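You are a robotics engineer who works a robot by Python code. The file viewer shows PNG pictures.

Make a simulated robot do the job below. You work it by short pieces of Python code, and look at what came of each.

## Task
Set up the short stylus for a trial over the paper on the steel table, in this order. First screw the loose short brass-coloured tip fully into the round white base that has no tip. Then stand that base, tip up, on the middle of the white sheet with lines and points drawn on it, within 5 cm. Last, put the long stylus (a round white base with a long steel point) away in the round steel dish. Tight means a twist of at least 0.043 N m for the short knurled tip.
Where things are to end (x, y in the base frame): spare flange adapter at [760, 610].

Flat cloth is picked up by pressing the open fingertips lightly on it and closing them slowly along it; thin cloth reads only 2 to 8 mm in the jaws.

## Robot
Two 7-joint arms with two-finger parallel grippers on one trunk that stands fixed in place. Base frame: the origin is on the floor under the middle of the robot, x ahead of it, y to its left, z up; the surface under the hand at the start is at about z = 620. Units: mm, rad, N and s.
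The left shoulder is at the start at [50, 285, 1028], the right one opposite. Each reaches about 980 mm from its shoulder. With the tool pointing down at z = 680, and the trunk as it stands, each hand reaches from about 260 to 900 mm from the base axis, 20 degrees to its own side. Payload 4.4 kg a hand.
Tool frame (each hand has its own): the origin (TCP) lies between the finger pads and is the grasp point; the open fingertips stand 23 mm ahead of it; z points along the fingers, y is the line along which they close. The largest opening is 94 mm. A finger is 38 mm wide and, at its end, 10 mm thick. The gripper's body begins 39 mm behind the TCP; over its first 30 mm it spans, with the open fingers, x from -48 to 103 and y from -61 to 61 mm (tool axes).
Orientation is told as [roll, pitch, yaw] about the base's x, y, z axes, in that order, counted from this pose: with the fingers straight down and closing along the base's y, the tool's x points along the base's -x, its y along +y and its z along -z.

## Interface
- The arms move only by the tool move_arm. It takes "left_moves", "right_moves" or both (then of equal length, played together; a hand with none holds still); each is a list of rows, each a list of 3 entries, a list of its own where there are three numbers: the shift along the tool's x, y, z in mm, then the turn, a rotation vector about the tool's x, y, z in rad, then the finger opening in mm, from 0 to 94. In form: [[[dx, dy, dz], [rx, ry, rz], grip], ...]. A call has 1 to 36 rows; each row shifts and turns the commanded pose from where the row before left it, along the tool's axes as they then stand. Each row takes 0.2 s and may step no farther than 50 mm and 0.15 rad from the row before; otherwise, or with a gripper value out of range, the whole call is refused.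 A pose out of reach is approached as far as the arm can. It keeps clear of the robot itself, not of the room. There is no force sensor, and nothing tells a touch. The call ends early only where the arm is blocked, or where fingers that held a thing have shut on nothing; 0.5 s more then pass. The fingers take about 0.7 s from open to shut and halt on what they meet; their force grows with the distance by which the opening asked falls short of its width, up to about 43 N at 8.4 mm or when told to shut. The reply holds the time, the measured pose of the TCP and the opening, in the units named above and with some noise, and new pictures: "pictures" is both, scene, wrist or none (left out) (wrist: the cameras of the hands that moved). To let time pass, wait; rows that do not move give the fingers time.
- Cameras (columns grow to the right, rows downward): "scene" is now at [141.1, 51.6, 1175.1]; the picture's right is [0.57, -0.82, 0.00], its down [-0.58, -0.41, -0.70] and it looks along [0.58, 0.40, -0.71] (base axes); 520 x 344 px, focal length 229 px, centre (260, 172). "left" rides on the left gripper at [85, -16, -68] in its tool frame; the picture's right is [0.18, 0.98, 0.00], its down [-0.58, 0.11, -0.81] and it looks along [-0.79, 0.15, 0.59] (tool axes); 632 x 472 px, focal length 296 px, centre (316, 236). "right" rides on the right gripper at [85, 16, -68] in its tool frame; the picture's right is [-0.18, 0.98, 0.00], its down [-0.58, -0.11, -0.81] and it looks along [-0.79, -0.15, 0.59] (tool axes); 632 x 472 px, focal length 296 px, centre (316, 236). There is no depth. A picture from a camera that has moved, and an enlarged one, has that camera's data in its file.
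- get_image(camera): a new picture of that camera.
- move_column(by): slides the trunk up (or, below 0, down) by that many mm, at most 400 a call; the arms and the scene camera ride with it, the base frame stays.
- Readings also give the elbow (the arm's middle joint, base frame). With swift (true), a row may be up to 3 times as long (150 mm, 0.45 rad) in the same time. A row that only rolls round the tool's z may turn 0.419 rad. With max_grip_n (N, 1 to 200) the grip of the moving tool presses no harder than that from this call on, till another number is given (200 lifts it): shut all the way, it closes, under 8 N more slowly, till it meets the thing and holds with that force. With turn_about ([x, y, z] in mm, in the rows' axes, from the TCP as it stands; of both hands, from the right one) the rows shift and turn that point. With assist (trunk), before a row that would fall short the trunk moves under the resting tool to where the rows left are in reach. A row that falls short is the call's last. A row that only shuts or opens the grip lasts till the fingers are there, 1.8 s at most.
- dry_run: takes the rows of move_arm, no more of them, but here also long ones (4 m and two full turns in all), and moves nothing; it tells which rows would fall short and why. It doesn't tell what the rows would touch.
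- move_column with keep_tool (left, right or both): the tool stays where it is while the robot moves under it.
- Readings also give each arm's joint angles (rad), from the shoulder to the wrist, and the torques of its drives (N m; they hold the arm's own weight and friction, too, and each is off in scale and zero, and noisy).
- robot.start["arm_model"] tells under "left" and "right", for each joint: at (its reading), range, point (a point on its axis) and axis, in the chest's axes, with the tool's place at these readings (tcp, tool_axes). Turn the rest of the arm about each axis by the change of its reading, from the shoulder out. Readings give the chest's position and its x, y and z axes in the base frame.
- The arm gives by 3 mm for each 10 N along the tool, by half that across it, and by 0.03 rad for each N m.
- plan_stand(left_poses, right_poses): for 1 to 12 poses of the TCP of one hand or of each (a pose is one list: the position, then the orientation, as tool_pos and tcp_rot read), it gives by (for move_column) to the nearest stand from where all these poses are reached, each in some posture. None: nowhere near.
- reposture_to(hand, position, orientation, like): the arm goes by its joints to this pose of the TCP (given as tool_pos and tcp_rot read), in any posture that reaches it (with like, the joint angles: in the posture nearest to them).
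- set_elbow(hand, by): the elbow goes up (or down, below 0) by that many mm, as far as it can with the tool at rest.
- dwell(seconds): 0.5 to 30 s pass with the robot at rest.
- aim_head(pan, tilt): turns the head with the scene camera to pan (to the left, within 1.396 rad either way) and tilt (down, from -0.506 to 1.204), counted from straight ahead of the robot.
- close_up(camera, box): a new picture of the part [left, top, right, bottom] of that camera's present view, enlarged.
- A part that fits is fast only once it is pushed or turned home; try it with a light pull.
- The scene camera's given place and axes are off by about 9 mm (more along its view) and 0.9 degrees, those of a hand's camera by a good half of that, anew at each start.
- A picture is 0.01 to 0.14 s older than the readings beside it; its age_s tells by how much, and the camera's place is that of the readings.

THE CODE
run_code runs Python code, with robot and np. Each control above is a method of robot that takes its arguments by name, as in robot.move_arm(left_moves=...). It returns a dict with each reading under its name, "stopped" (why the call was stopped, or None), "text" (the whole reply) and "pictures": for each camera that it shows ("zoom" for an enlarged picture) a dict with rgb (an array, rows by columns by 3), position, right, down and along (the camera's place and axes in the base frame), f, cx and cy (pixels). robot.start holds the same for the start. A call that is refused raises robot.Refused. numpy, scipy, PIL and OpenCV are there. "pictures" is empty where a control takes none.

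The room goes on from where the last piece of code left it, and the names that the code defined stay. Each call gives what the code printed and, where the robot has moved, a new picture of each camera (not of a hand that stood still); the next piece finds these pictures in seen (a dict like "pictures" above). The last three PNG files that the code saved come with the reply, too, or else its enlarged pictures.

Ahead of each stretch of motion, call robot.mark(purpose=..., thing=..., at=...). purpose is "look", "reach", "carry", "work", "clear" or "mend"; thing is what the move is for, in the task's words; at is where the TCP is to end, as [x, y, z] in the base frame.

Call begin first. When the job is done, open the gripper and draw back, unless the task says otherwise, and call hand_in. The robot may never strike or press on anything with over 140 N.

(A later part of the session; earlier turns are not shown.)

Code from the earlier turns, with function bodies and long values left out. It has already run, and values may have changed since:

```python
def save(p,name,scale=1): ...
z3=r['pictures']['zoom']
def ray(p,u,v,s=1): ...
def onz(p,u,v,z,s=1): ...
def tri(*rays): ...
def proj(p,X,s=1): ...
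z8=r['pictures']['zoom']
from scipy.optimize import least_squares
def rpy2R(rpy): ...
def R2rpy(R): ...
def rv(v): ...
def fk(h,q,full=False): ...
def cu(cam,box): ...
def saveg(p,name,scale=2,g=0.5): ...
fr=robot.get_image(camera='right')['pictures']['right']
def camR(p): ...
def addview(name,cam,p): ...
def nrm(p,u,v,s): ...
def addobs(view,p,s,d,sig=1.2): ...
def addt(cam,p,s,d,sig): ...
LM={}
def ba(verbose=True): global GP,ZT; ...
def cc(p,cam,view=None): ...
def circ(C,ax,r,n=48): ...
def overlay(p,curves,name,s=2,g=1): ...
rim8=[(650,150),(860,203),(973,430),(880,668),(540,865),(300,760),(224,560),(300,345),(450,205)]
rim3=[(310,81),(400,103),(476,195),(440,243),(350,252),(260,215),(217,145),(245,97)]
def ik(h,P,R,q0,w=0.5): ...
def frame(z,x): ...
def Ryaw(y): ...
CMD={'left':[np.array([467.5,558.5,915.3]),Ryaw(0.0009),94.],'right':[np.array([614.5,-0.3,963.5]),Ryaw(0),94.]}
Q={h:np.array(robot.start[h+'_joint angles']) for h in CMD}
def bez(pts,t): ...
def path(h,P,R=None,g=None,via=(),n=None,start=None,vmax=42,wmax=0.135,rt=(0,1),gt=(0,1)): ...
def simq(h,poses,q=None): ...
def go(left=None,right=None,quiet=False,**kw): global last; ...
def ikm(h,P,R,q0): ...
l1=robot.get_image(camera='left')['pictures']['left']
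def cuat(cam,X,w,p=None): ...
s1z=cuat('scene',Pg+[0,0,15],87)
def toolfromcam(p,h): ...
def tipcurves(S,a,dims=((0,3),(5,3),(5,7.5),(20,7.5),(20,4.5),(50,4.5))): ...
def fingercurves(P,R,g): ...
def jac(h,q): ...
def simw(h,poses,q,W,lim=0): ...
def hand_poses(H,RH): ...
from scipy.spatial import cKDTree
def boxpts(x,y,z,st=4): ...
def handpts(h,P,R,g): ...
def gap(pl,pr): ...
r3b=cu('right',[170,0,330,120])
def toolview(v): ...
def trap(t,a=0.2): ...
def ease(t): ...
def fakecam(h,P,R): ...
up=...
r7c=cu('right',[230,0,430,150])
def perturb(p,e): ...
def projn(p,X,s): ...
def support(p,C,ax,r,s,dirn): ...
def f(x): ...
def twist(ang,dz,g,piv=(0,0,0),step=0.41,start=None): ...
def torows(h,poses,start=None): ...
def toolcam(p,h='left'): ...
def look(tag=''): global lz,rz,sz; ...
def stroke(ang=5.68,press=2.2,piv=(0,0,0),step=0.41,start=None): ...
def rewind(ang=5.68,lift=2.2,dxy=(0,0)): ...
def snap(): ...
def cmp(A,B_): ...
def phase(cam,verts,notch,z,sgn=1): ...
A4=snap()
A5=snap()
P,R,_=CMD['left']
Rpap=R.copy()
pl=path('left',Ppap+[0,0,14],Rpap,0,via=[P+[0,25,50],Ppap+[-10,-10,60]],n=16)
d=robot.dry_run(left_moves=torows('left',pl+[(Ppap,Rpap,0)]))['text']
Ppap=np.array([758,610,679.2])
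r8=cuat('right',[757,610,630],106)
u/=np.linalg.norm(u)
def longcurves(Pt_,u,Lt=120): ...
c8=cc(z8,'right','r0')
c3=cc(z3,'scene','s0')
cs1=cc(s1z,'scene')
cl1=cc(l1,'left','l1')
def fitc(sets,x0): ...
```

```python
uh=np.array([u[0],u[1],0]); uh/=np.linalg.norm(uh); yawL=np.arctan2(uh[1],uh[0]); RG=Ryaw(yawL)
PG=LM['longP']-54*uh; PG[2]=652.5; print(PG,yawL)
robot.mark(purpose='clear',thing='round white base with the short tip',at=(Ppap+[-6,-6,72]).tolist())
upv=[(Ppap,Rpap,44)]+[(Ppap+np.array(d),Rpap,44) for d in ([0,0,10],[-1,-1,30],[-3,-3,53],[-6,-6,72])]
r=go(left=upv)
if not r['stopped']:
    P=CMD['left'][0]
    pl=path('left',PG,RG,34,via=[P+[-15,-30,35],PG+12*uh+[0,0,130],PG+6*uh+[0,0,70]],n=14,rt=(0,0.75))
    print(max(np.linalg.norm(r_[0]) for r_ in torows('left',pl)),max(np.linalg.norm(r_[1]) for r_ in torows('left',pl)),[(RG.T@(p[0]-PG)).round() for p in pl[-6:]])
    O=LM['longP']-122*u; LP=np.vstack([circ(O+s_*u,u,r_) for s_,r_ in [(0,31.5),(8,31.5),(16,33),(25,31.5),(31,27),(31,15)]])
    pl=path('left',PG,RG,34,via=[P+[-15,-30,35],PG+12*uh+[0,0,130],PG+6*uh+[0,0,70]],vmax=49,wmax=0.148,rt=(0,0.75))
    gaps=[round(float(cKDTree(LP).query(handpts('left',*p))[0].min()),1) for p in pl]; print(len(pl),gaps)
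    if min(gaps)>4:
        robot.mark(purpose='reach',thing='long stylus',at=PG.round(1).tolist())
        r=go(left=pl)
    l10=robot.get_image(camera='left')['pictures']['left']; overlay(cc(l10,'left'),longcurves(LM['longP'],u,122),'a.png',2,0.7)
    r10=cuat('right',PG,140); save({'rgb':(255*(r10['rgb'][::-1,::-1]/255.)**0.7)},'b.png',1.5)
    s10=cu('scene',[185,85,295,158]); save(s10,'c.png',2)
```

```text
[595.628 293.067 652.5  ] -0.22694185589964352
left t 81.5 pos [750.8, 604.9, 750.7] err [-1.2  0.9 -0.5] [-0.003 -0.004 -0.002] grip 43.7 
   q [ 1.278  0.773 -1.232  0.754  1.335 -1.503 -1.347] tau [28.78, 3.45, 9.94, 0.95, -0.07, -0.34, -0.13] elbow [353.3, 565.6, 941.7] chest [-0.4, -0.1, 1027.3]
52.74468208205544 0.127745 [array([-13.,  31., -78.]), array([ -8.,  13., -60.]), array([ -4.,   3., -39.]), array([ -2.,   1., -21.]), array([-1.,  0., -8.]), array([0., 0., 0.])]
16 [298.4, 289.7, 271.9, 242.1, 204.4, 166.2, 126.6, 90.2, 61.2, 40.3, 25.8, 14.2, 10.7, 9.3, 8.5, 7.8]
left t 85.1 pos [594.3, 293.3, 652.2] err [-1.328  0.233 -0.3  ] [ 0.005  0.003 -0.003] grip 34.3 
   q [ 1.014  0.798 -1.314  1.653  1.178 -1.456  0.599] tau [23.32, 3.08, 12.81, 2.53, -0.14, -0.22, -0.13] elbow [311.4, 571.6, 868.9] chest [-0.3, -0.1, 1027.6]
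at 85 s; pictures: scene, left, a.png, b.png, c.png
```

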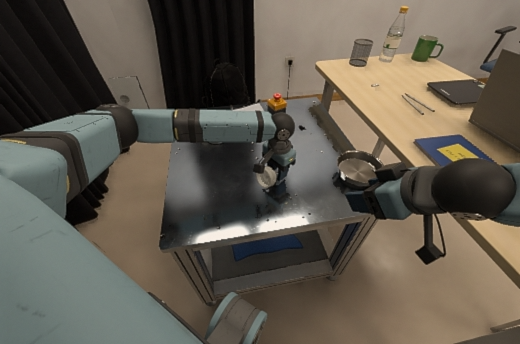

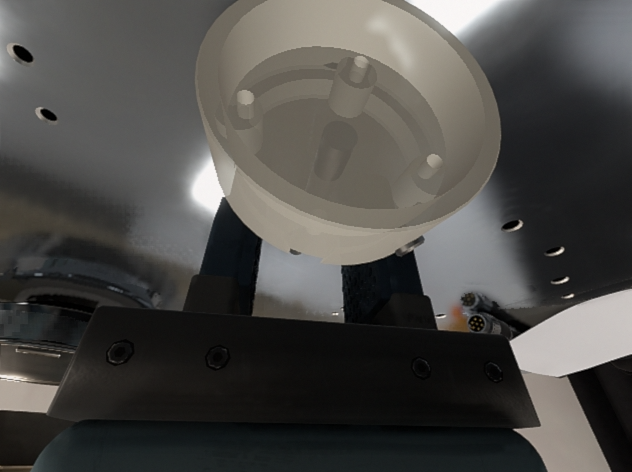

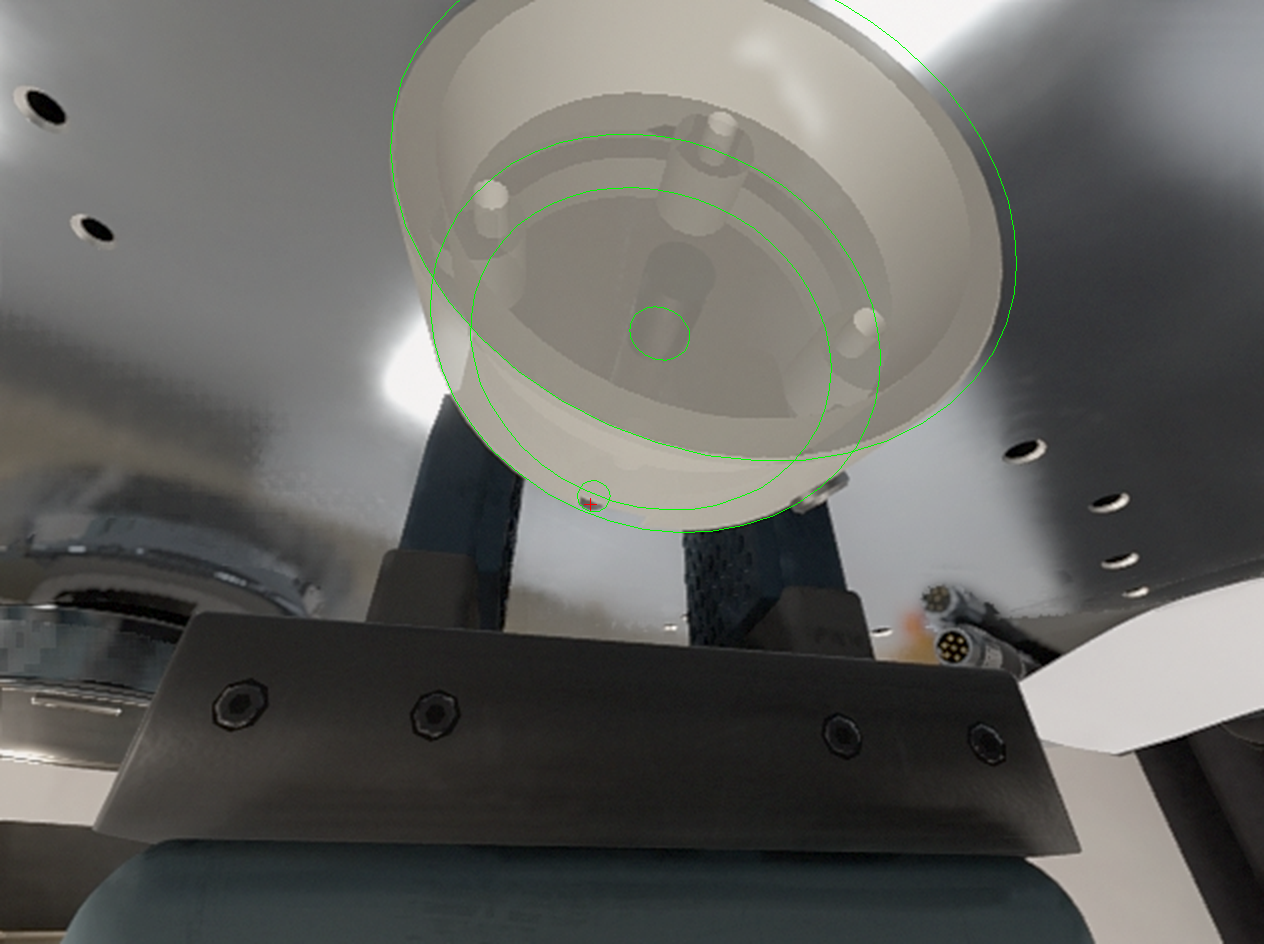

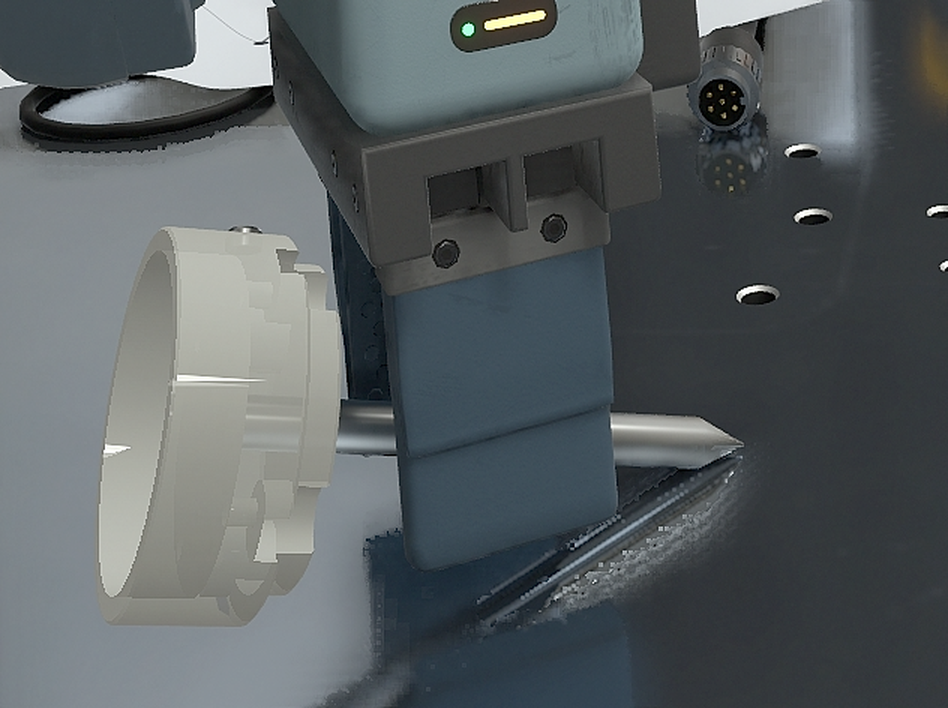

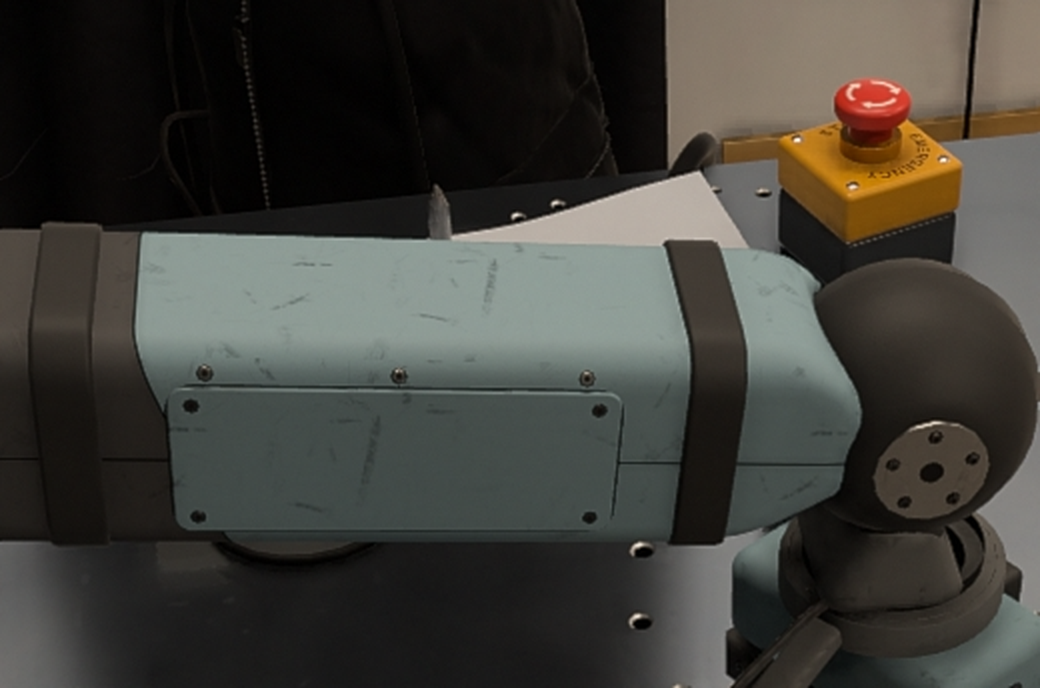

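```python
r11=cu('right',[0,0,290,217]); save(r11,'a.png',2)
s11=cu('scene',[300,50,470,162]); save(s11,'b.png',2.5)
DC=np.array([750.8,76.1,632.3])
overlay(c8,[circ([*DC[:2],634],up,62.2),circ([*DC[:2],659],up,71)],'c.png',2,0.7)
```

```text
at 85 s; pictures: a.png, b.png, c.png
```

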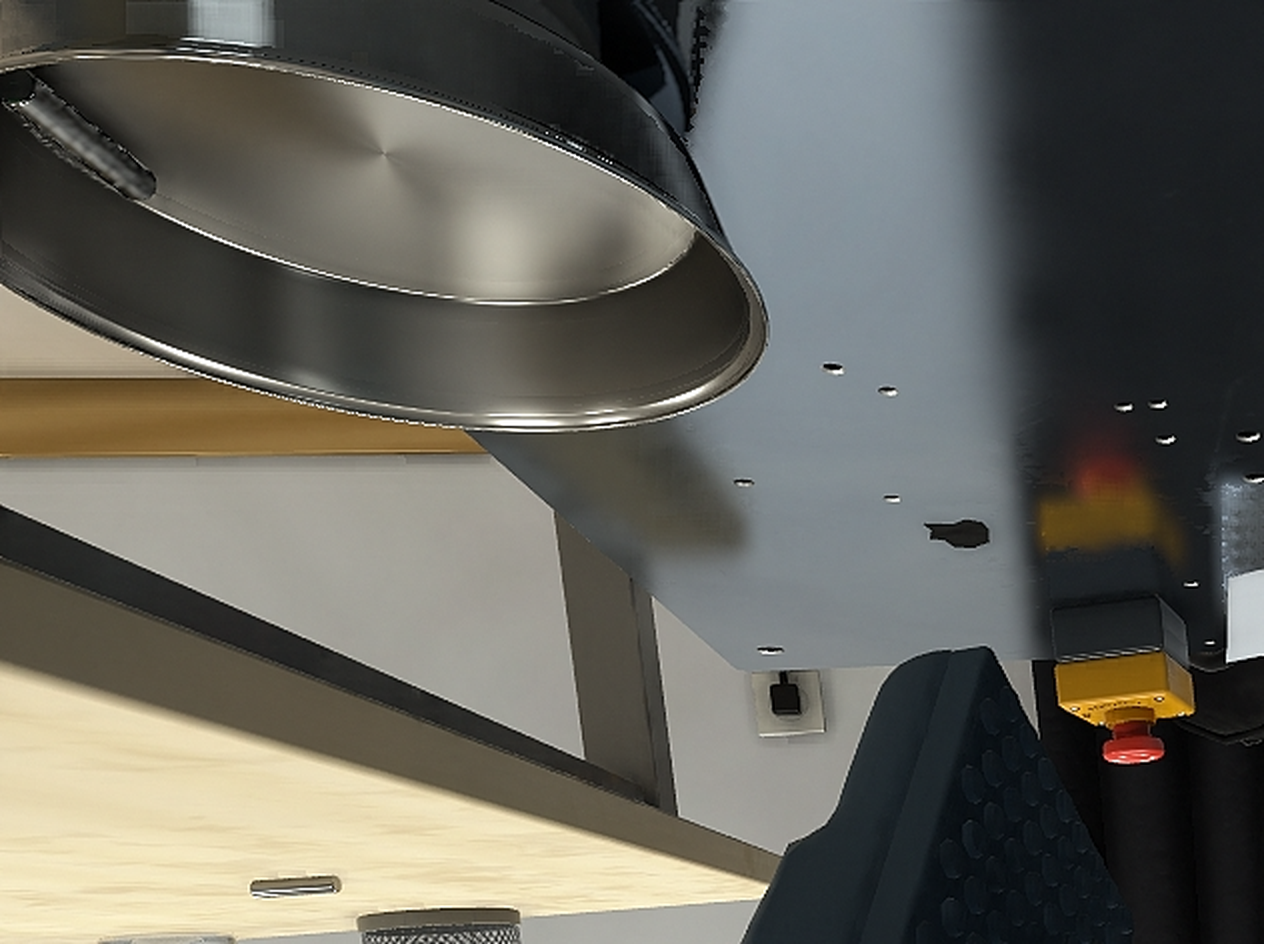

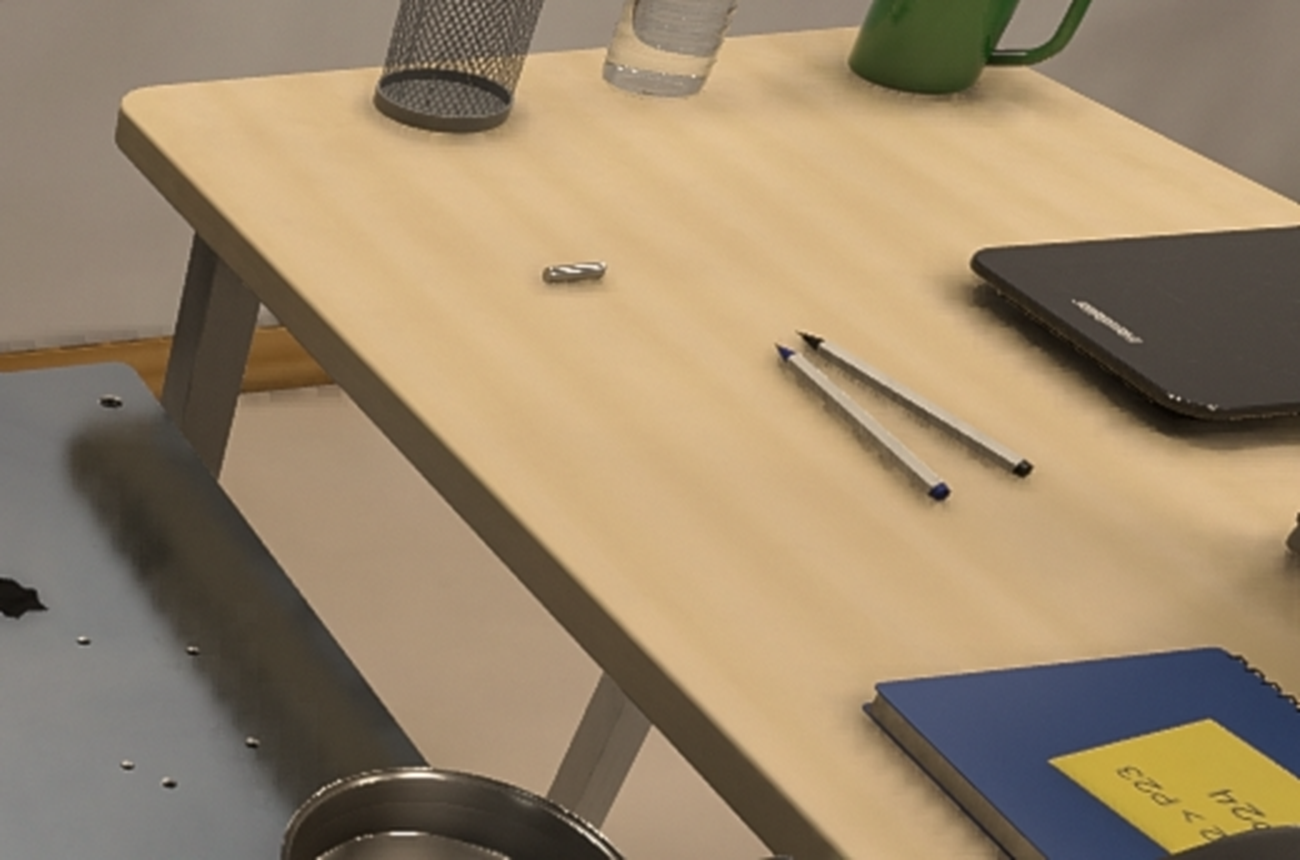

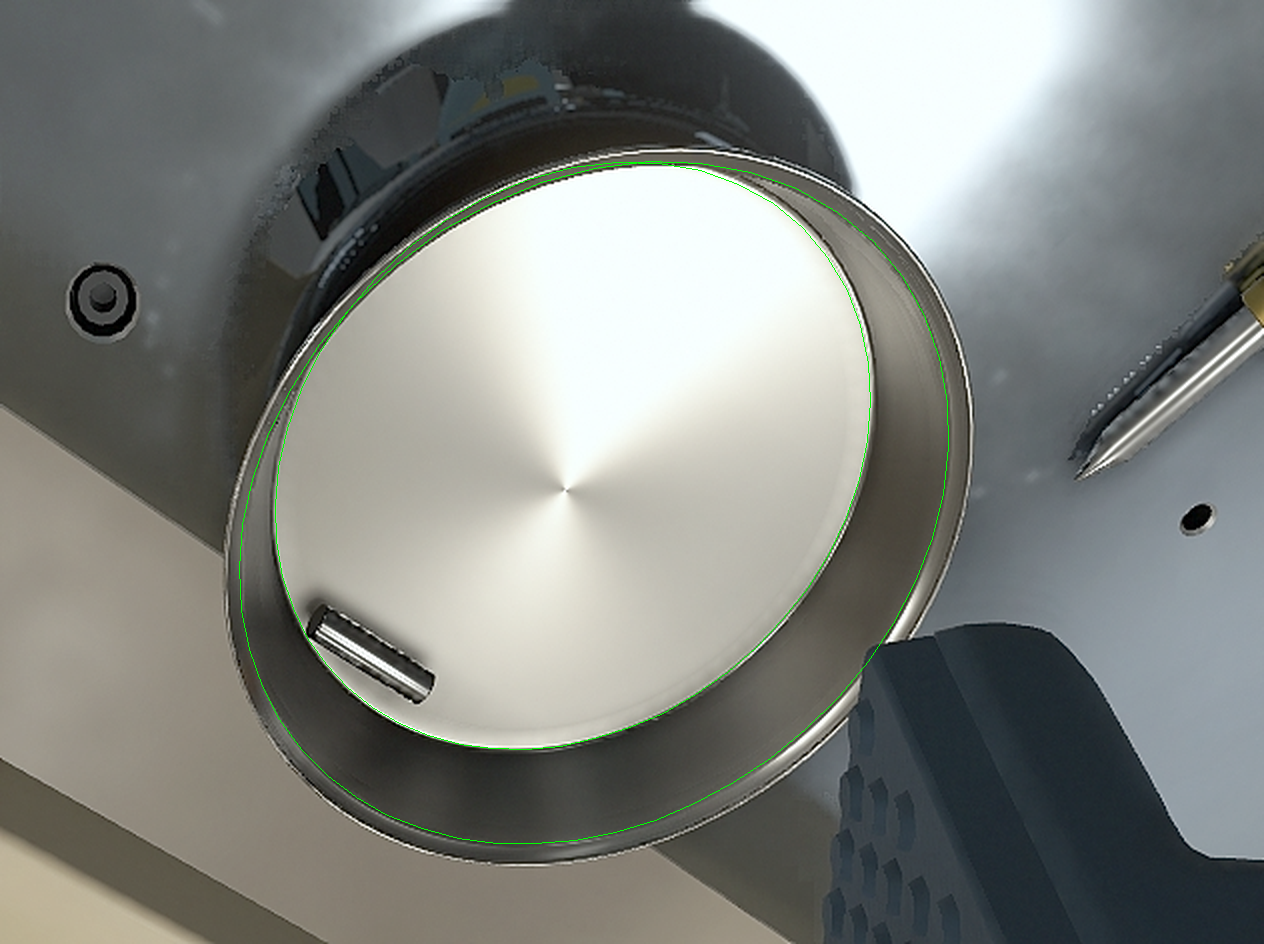

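```python
R11=cc(r11,'right'); S11=cc(s11,'scene'); cr=cc(fr,'right','r0')
for z in (740,745,750,755):
    E=[onz(R11,0,660,z,2),onz(R11,765,882,z,2),onz(S11,125,110,z,2.5),onz(S11,845,860,z,2.5),onz(cr,75,0,z,2),onz(cr,862,433,z,2)]
    print(z,[(round(e[0]+e[1]),round(e[0]-e[1])) for e in E])
print(tri(ray(R11,385,152,2),ray(c8,566,490,2),ray(cs1,1115,755,2.5)))
print('rim',fitc([(c8,2,rim8),(c3,1,rim3),(R11,2,[(768,320),(700,408),(550,433),(300,402),(100,337),(170,50),(450,105),(650,192)])],[750,76,660,80]))
PGm=np.array([595.0,293.2,652.4])
SP=np.vstack([LP,circ(LM['longP']-8*u,u,4.5),[LM['longP']]]); SPt=(SP-PGm)@RG; ut=RG.T@u; ptT=RG.T@(LM['longP']-PGm)
SPt=np.vstack([(circ(O+s_*u,u,r_)-PGm)@RG for s_,r_ in [(0,31.3),(12,31.3),(24,31.3),(31,27),(114,4.5)]]+[[ptT]])
def wall(z): return np.where(z<661,62.3+(z-634)*8.7/25,99)
def place(yaw,pitch,lean):
    R=Ryaw(yaw)@rv([0,-pitch,0])@rv(ut*lean); X=SPt@R.T; z=632.6-X[:,2].min(); best=None
    d=np.array([np.cos(yaw),np.sin(yaw),0]); n_=np.array([-d[1],d[0],0]); lat=-(X[-1]@n_)
    for s_ in np.arange(-10,20,0.25):
        P=np.array([DC[0],DC[1],z])+s_*d+lat*n_; W=X+P; c=(wall(W[:,2])-np.linalg.norm(W[:,:2]-DC[:2],axis=1)).min()
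        if best is None or c>best[0]: best=(c,P,W[-1])
    hp=handpts('left',best[1],R,30); m=(hp[:,2]<765)
    return R,best,(762-(hp[m,0]-hp[m,1]).max())/1.414,hp[:,2].min()
for yaw,pitch,lean in [(-0.1,0,0),(-0.1,0.1,0),(-0.1,0.15,0),(-0.1,0.2,0),(-0.1,0.15,0.25),(-0.1,0.15,-0.25),(-0.2,0.15,-0.25)]:
    R,b,dk,zm=place(yaw,pitch,lean); print(yaw,pitch,lean,R[:,2],b,round(dk,1),round(zm,1),round(gap((b[1],R,30),tuple(CMD['right']))))
```

```text
740 [(826, 793), (1702, 783), (1711, 775), (708, 784), (351, 784), (1028, 781)]
745 [(800, 776), (1627, 766), (1693, 767), (702, 776), (354, 779), (1020, 777)]
750 [(774, 759), (1553, 750), (1675, 759), (696, 768), (358, 775), (1012, 772)]
755 [(749, 742), (1479, 733), (1658, 751), (690, 760), (361, 770), (1004, 768)]
(array([751.103,  76.834, 631.692]), [0.94, 0.51, 0.45])
rim (array([749.81 ,  76.241, 662.265,  74.556]), np.float64(2.1833373797908706))
-0.1 0 0 [ 0.  0. -1.] (np.float64(0.5430587820566402), array([758.013,  75.365, 665.658]), array([812.383,  69.921, 634.561])) 0.7 642.7 142
-0.1 0.1 0 [ 0.099 -0.01  -0.995] (np.float64(1.633443444428039), array([757.266,  75.44 , 669.627]), array([814.454,  69.713, 644.14 ])) 5.9 644.8 138
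-0.1 0.15 0 [ 0.149 -0.015 -0.989] (np.float64(2.6524601560078267), array([757.018,  75.465, 671.817]), array([815.401,  69.618, 649.234])) 8.5 646.2 136
-0.1 0.2 0 [ 0.198 -0.02  -0.98 ] (np.float64(3.6288167811203635), array([756.769,  75.489, 673.908]), array([816.202,  69.538, 654.286])) 11.1 647.6 135
-0.1 0.15 0.25 [ 0.177  0.22  -0.959] (np.float64(2.6204366322378974), array([756.677,  72.068, 671.411]), array([815.464,  69.612, 649.255])) -2.1 640.6 137
-0.1 0.15 -0.25 [ 0.129 -0.251 -0.959] (np.float64(2.6193879408077123), array([757.358,  78.862, 671.411]), array([815.463,  69.612, 649.25 ])) 20.5 640.6 139
-0.2 0.15 -0.25 [ 0.104 -0.262 -0.959] (np.float64(2.61938794080784), array([757.601,  78.193, 671.411]), array([814.492,  63.189, 649.25 ])) 20.9 640.6 142
at 85 s; pictures: none, as the robot has not moved
```

```python
RD,b,dk,zm=place(-0.1,0.14,-0.15); PD=b[1]; print(b,dk)
r=go(left=[(PG,RG,0)])
if 6<r['left_gripper_width']<10:
    pl=path('left',PD+[0,0,24],RD,0,via=[PG+[0,0,100],PD+[0,0,95],PD+[0,0,75]],n=14,rt=(0.15,0.8))
    def clr(p):
        W=SPt@p[1].T+p[0]; rr=np.linalg.norm(W[:,:2]-DC[:2],axis=1); return round(float(np.hypot(rr-73,W[:,2]-661).min()),1)
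    print([clr(p) for p in pl],max(np.linalg.norm(r_[0]) for r_ in torows('left',pl)))
    d=robot.dry_run(left_moves=torows('left',pl+[(PD,RD,0)]))['text']; print(d)
    if d.startswith('every') and min(clr(p) for p in pl)>5:
        robot.mark(purpose='carry',thing='long stylus',at=PD.round(1).tolist())
        r=go(left=pl)
def dishlook():
    global r12,s12,l12
    P,R=fk('left',Q['left']); cur=longcurves(P+R@ptT,R@ut,122)+[circ([*DC[:2],634],up,62.2),circ([*DC[:2],662],up,74.5)]
    r12=cu('right',[0,20,190,162]); s12=cuat('scene',DC+[0,0,25],87); l12=robot.get_image(camera='left')['pictures']['left']
    overlay(cc(l12,'left'),cur,'a.png',2,0.7); overlay(cc(r12,'right'),cur,'b.png',2,0.7); overlay(cc(s12,'scene'),cur,'c.png',2.5,0.7)
dishlook()
```

```text
(np.float64(2.4308530913066804), array([757.223,  77.516, 671.267]), array([815.197,  69.639, 648.25 ])) 14.88021742589685
left t 85.8 pos [594.4, 293.3, 652.1] err [-1.228  0.233 -0.4  ] [ 0.005  0.005 -0.003] grip 7.5 
   q [ 1.014  0.798 -1.314  1.651  1.178 -1.456  0.597] tau [23.72, 3.0, 12.84, 3.05, -0.07, -0.36, -0.12] elbow [311.4, 571.6, 868.9] chest [-0.3, 0.0, 1027.6]
[157.1, 147.8, 128.6, 99.1, 70.7, 54.9, 57.3, 48.7, 43.8, 37.2, 27.1, 18.3, 13.3, 11.5] 43.888408292763366
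every row is in reach
left t 89.0 pos [754.8, 77.4, 696.1] err [-2.423 -0.116  0.833] [0.004 0.002 0.   ] grip 7.5 
   q [ 1.166  0.234 -1.253  1.047  1.15  -1.354  0.686] tau [31.48, -2.73, 11.54, 4.17, -0.01, 0.02, -0.04] elbow [432.1, 363.7, 870.1] chest [-0.2, 0.0, 1027.4]
at 89 s; pictures: scene, left, a.png, b.png, c.png
```

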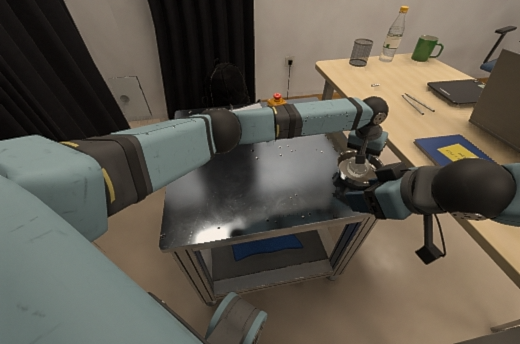

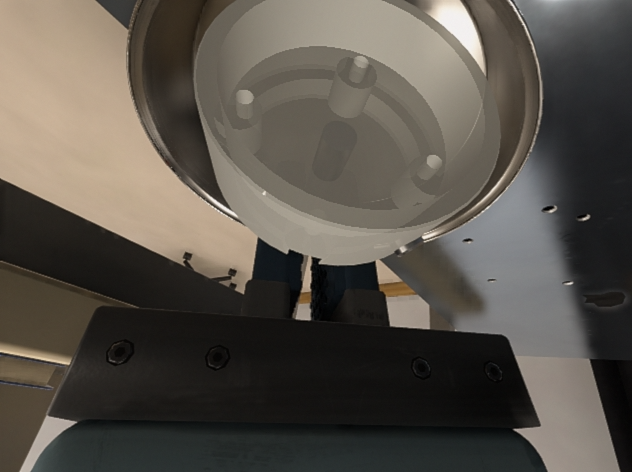

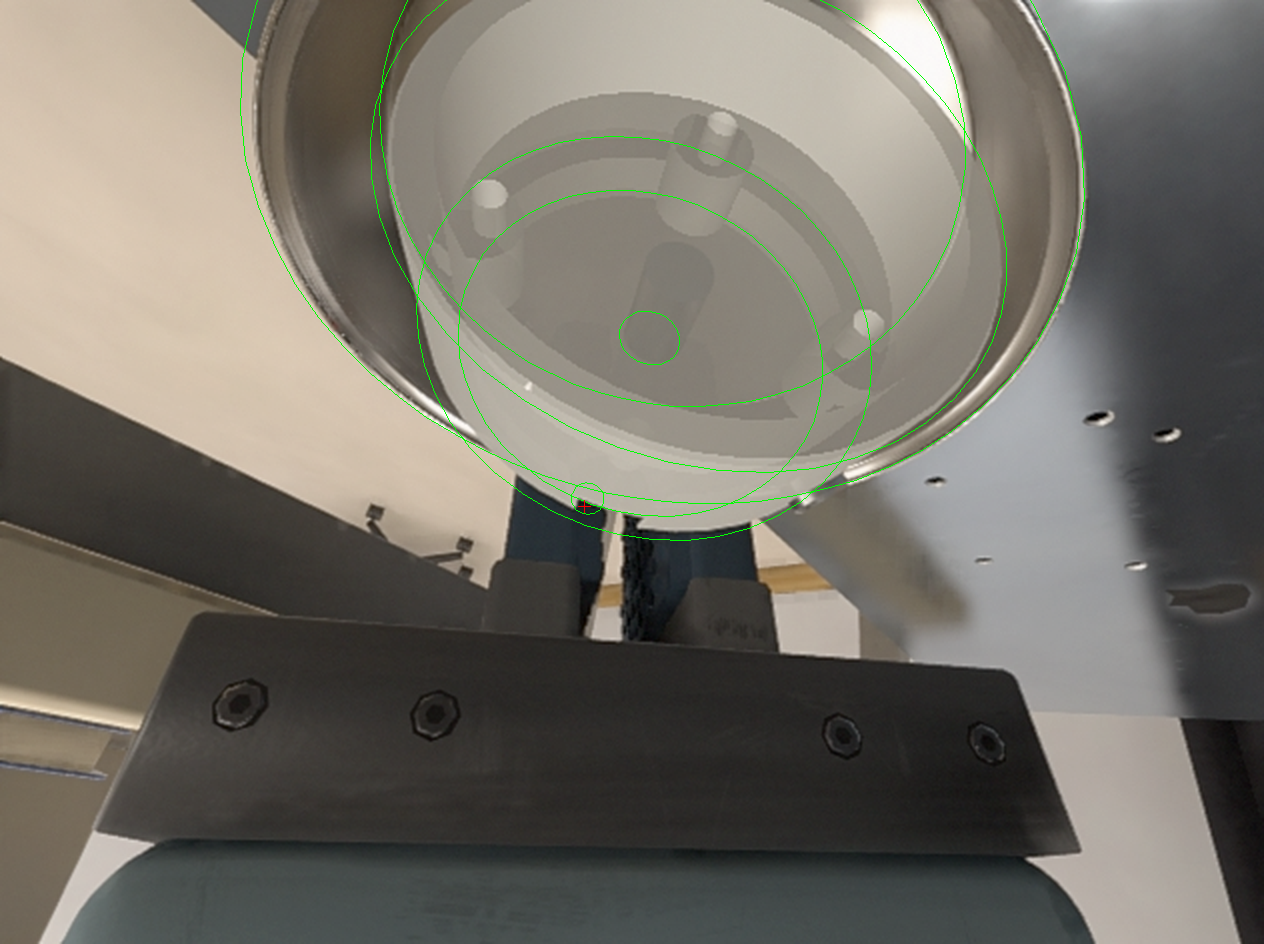

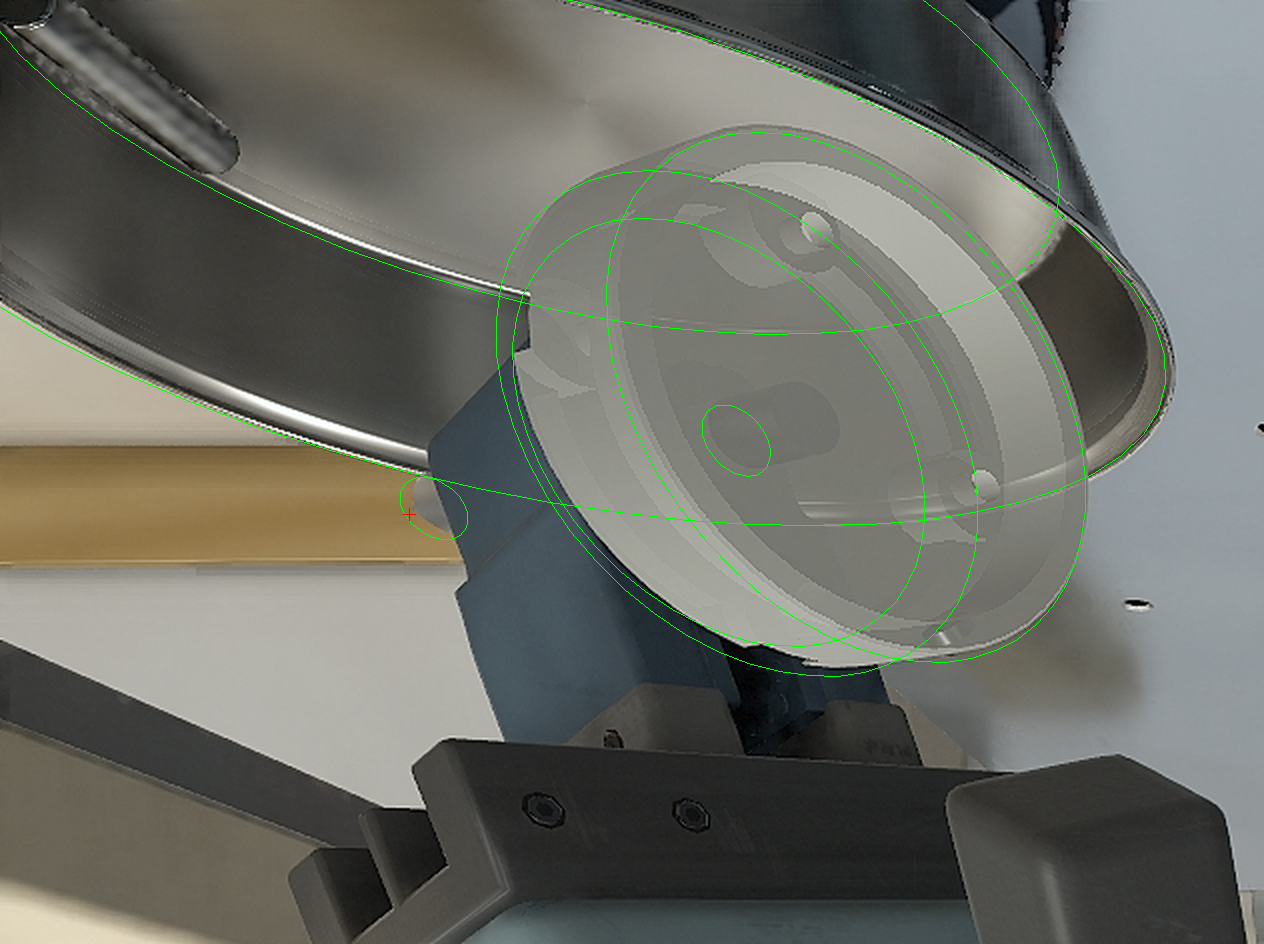

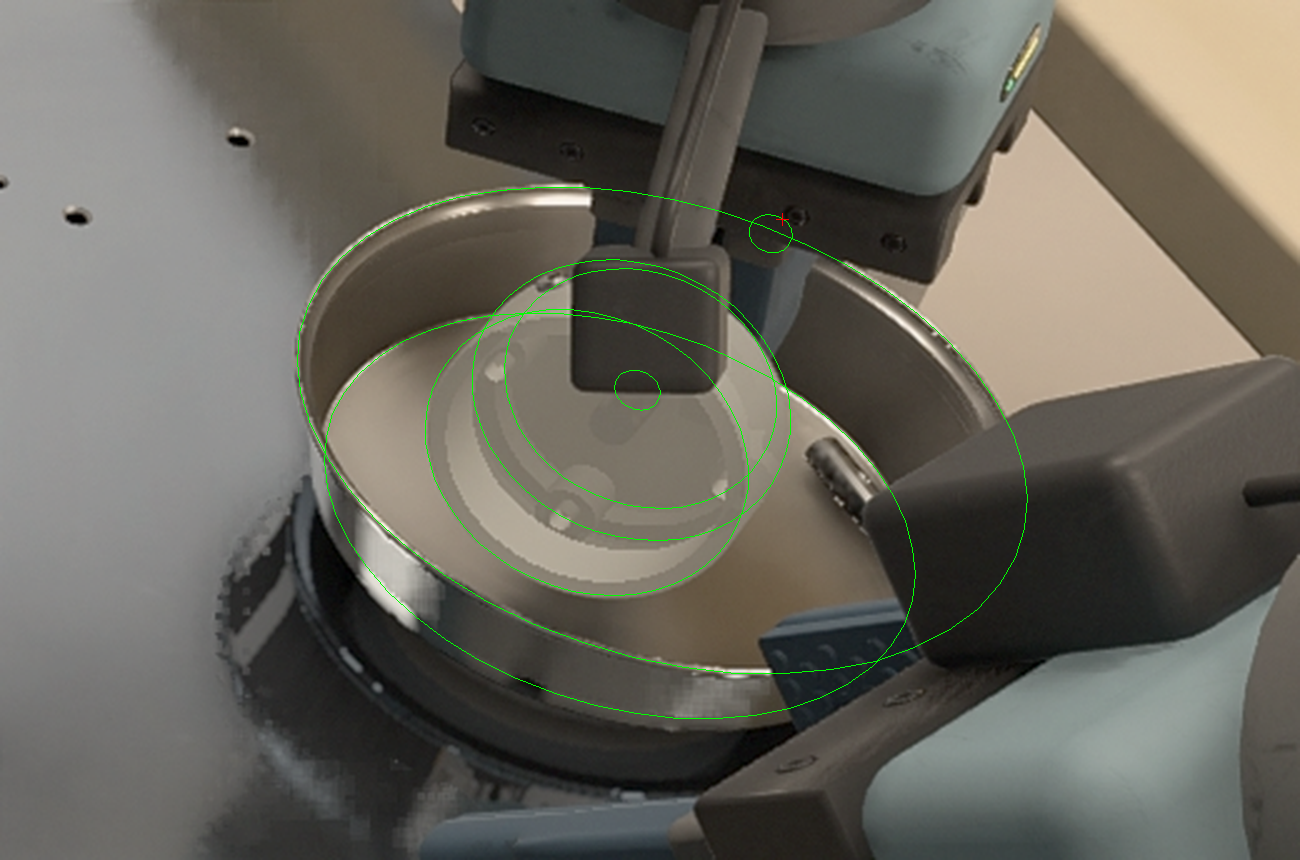

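```python
e=np.mean([fk('left',Q['left'])[0],last['left_tool_pos'],toolfromcam(l12,'left')[0]],0)-CMD['left'][0]; print(e)
PD2=PD-np.array([0.6*e[0],0.5*e[1],0])+[0,0.3,-0.5]
robot.mark(purpose='carry',thing='long stylus',at=PD2.round(1).tolist())
r=go(left=path('left',PD2,n=6)); print(fk('left',Q['left'])[0]-PD2); dishlook()
```

```text
[-1.129  0.88   0.911]
left t 90.3 pos [757.6, 78.5, 673.9] err [-0.301  1.123  3.133] [ 0.006  0.001 -0.001] grip 7.5 
   q [ 1.141  0.222 -1.257  1.014  1.134 -1.325  0.667] tau [29.7, -3.9, 10.21, 3.56, 0.27, -0.36, -0.06] elbow [429.2, 357.5, 863.0] chest [-0.4, 0.0, 1027.5]
[-1.364  2.239  2.262]
at 90 s; pictures: scene, left, a.png, b.png, c.png
```

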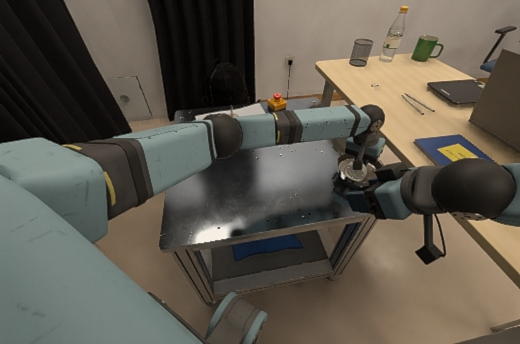

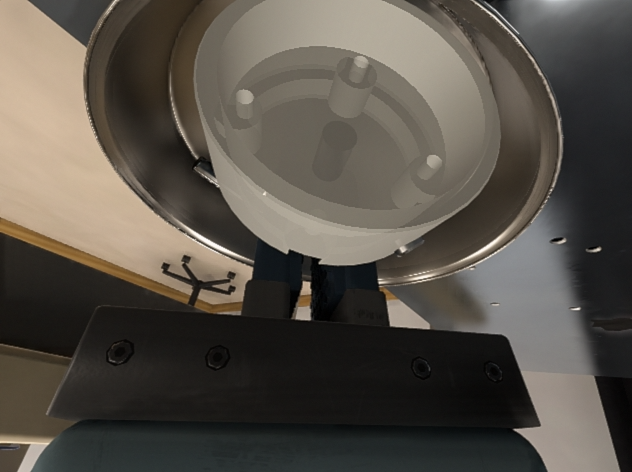

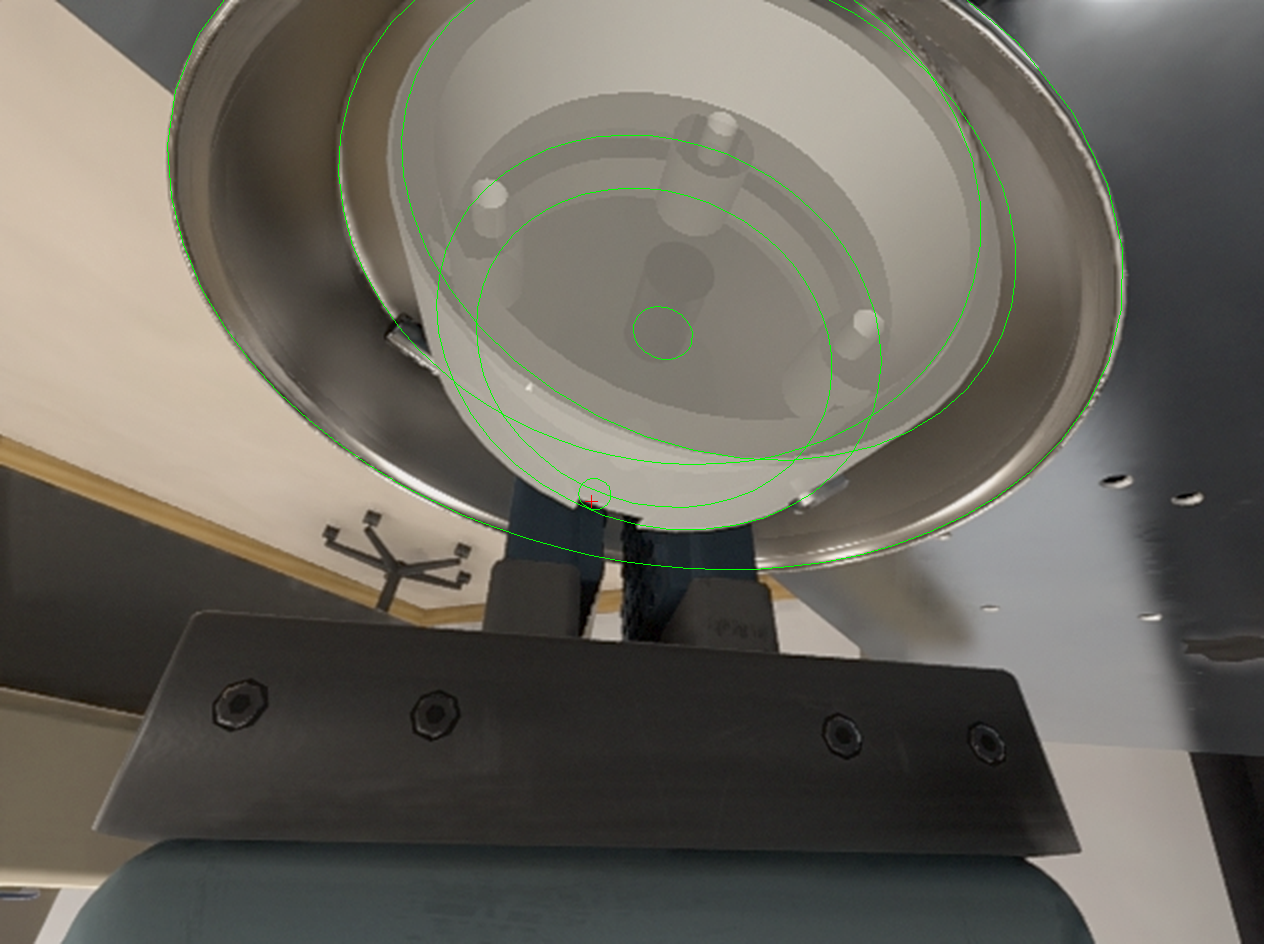

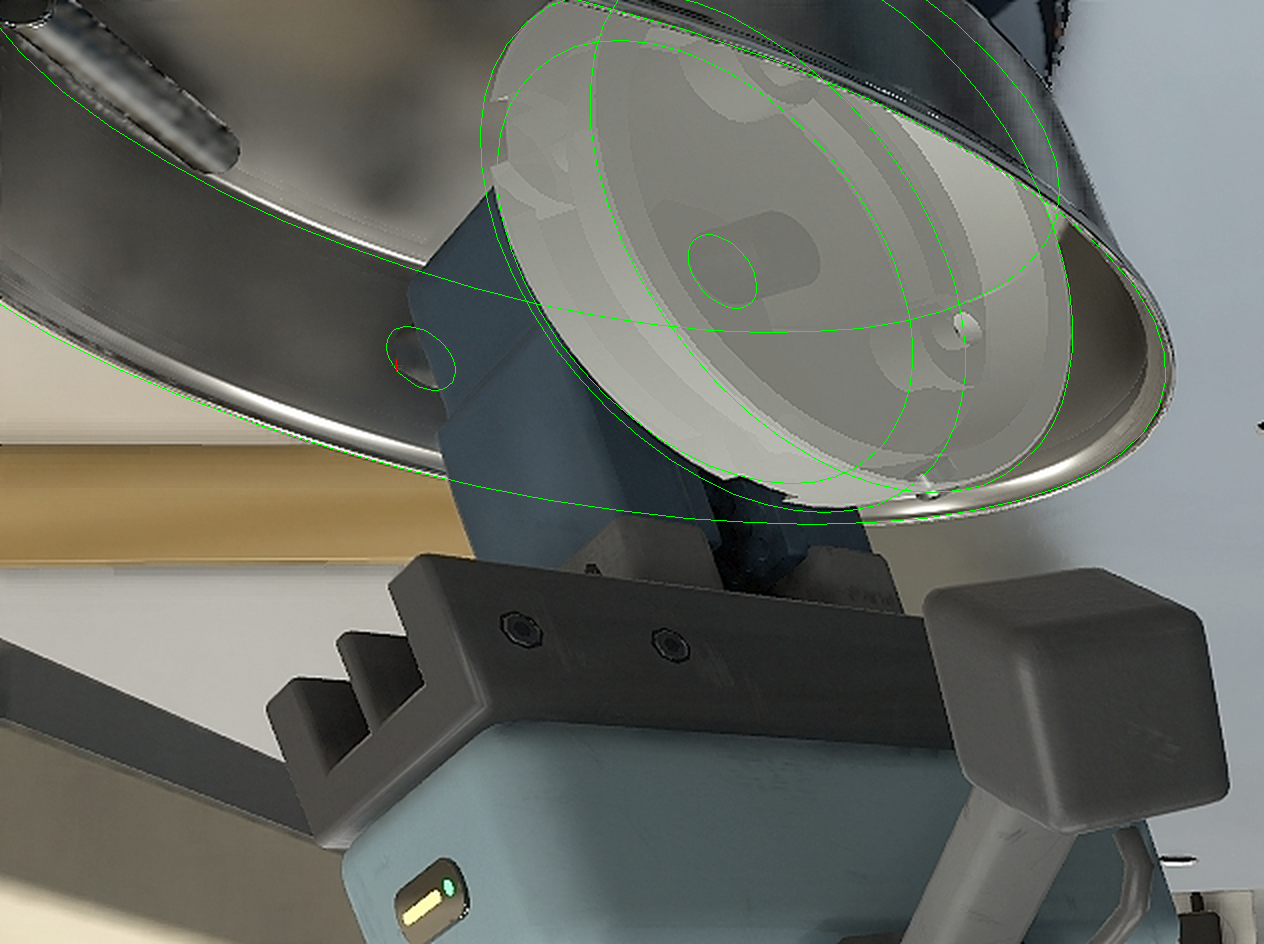

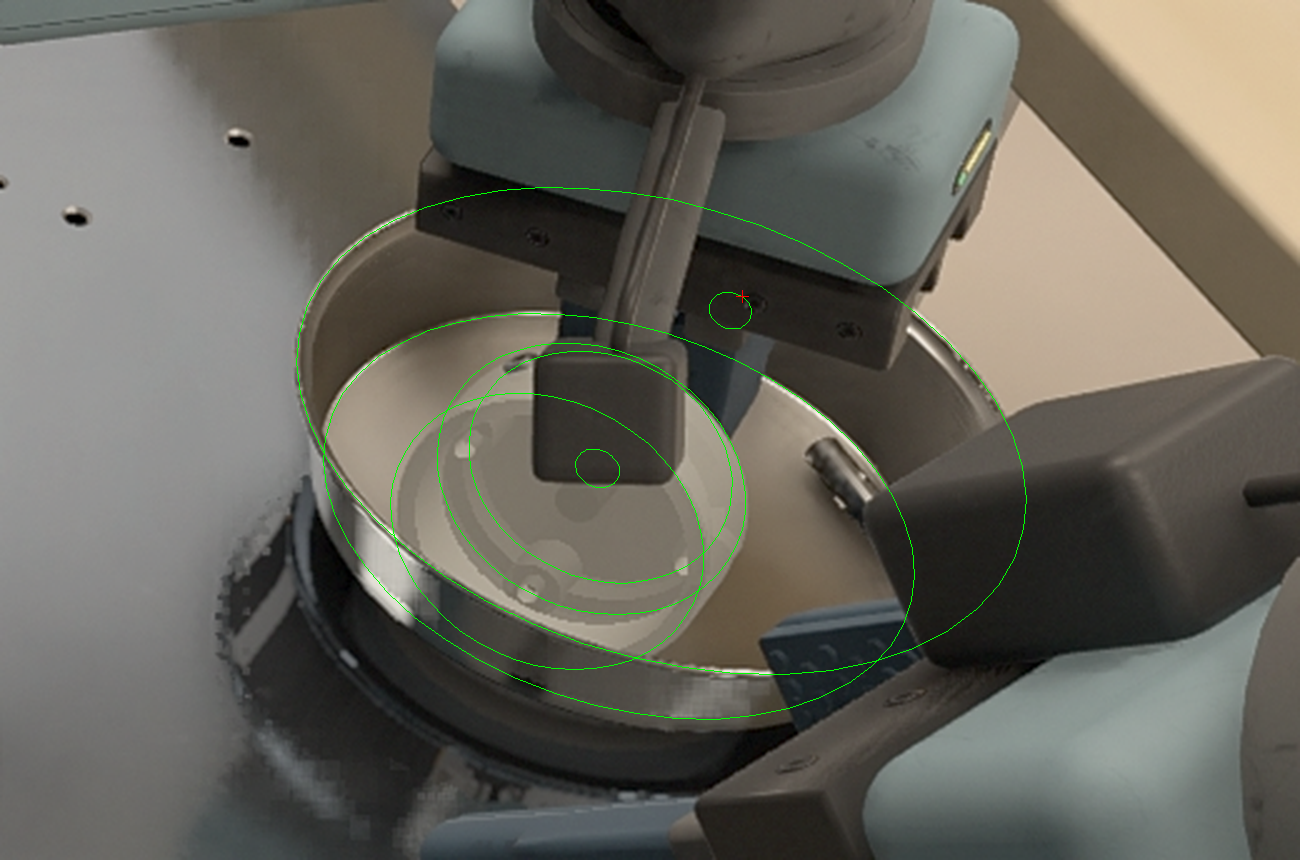

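```python
Pend=np.array([690,190,830.])
robot.mark(purpose='clear',thing='long stylus',at=Pend.tolist())
r=go(left=[(PD2,RD,32)]); dishlook(); save(l12,'a.png',1.5)
```

```text
left t 91.1 pos [756.5, 78.2, 670.5] err [-1.401  0.823 -0.267] [ 0.001 -0.002 -0.002] grip 31.7 
   q [ 1.14   0.22  -1.257  1.011  1.134 -1.319  0.663] tau [30.8, -2.54, 10.81, 4.16, -0.21, 0.02, -0.04] elbow [429.8, 357.6, 858.0] chest [-0.4, 0.0, 1027.4]
at 91 s; pictures: scene, left, b.png, c.png, a.png
```

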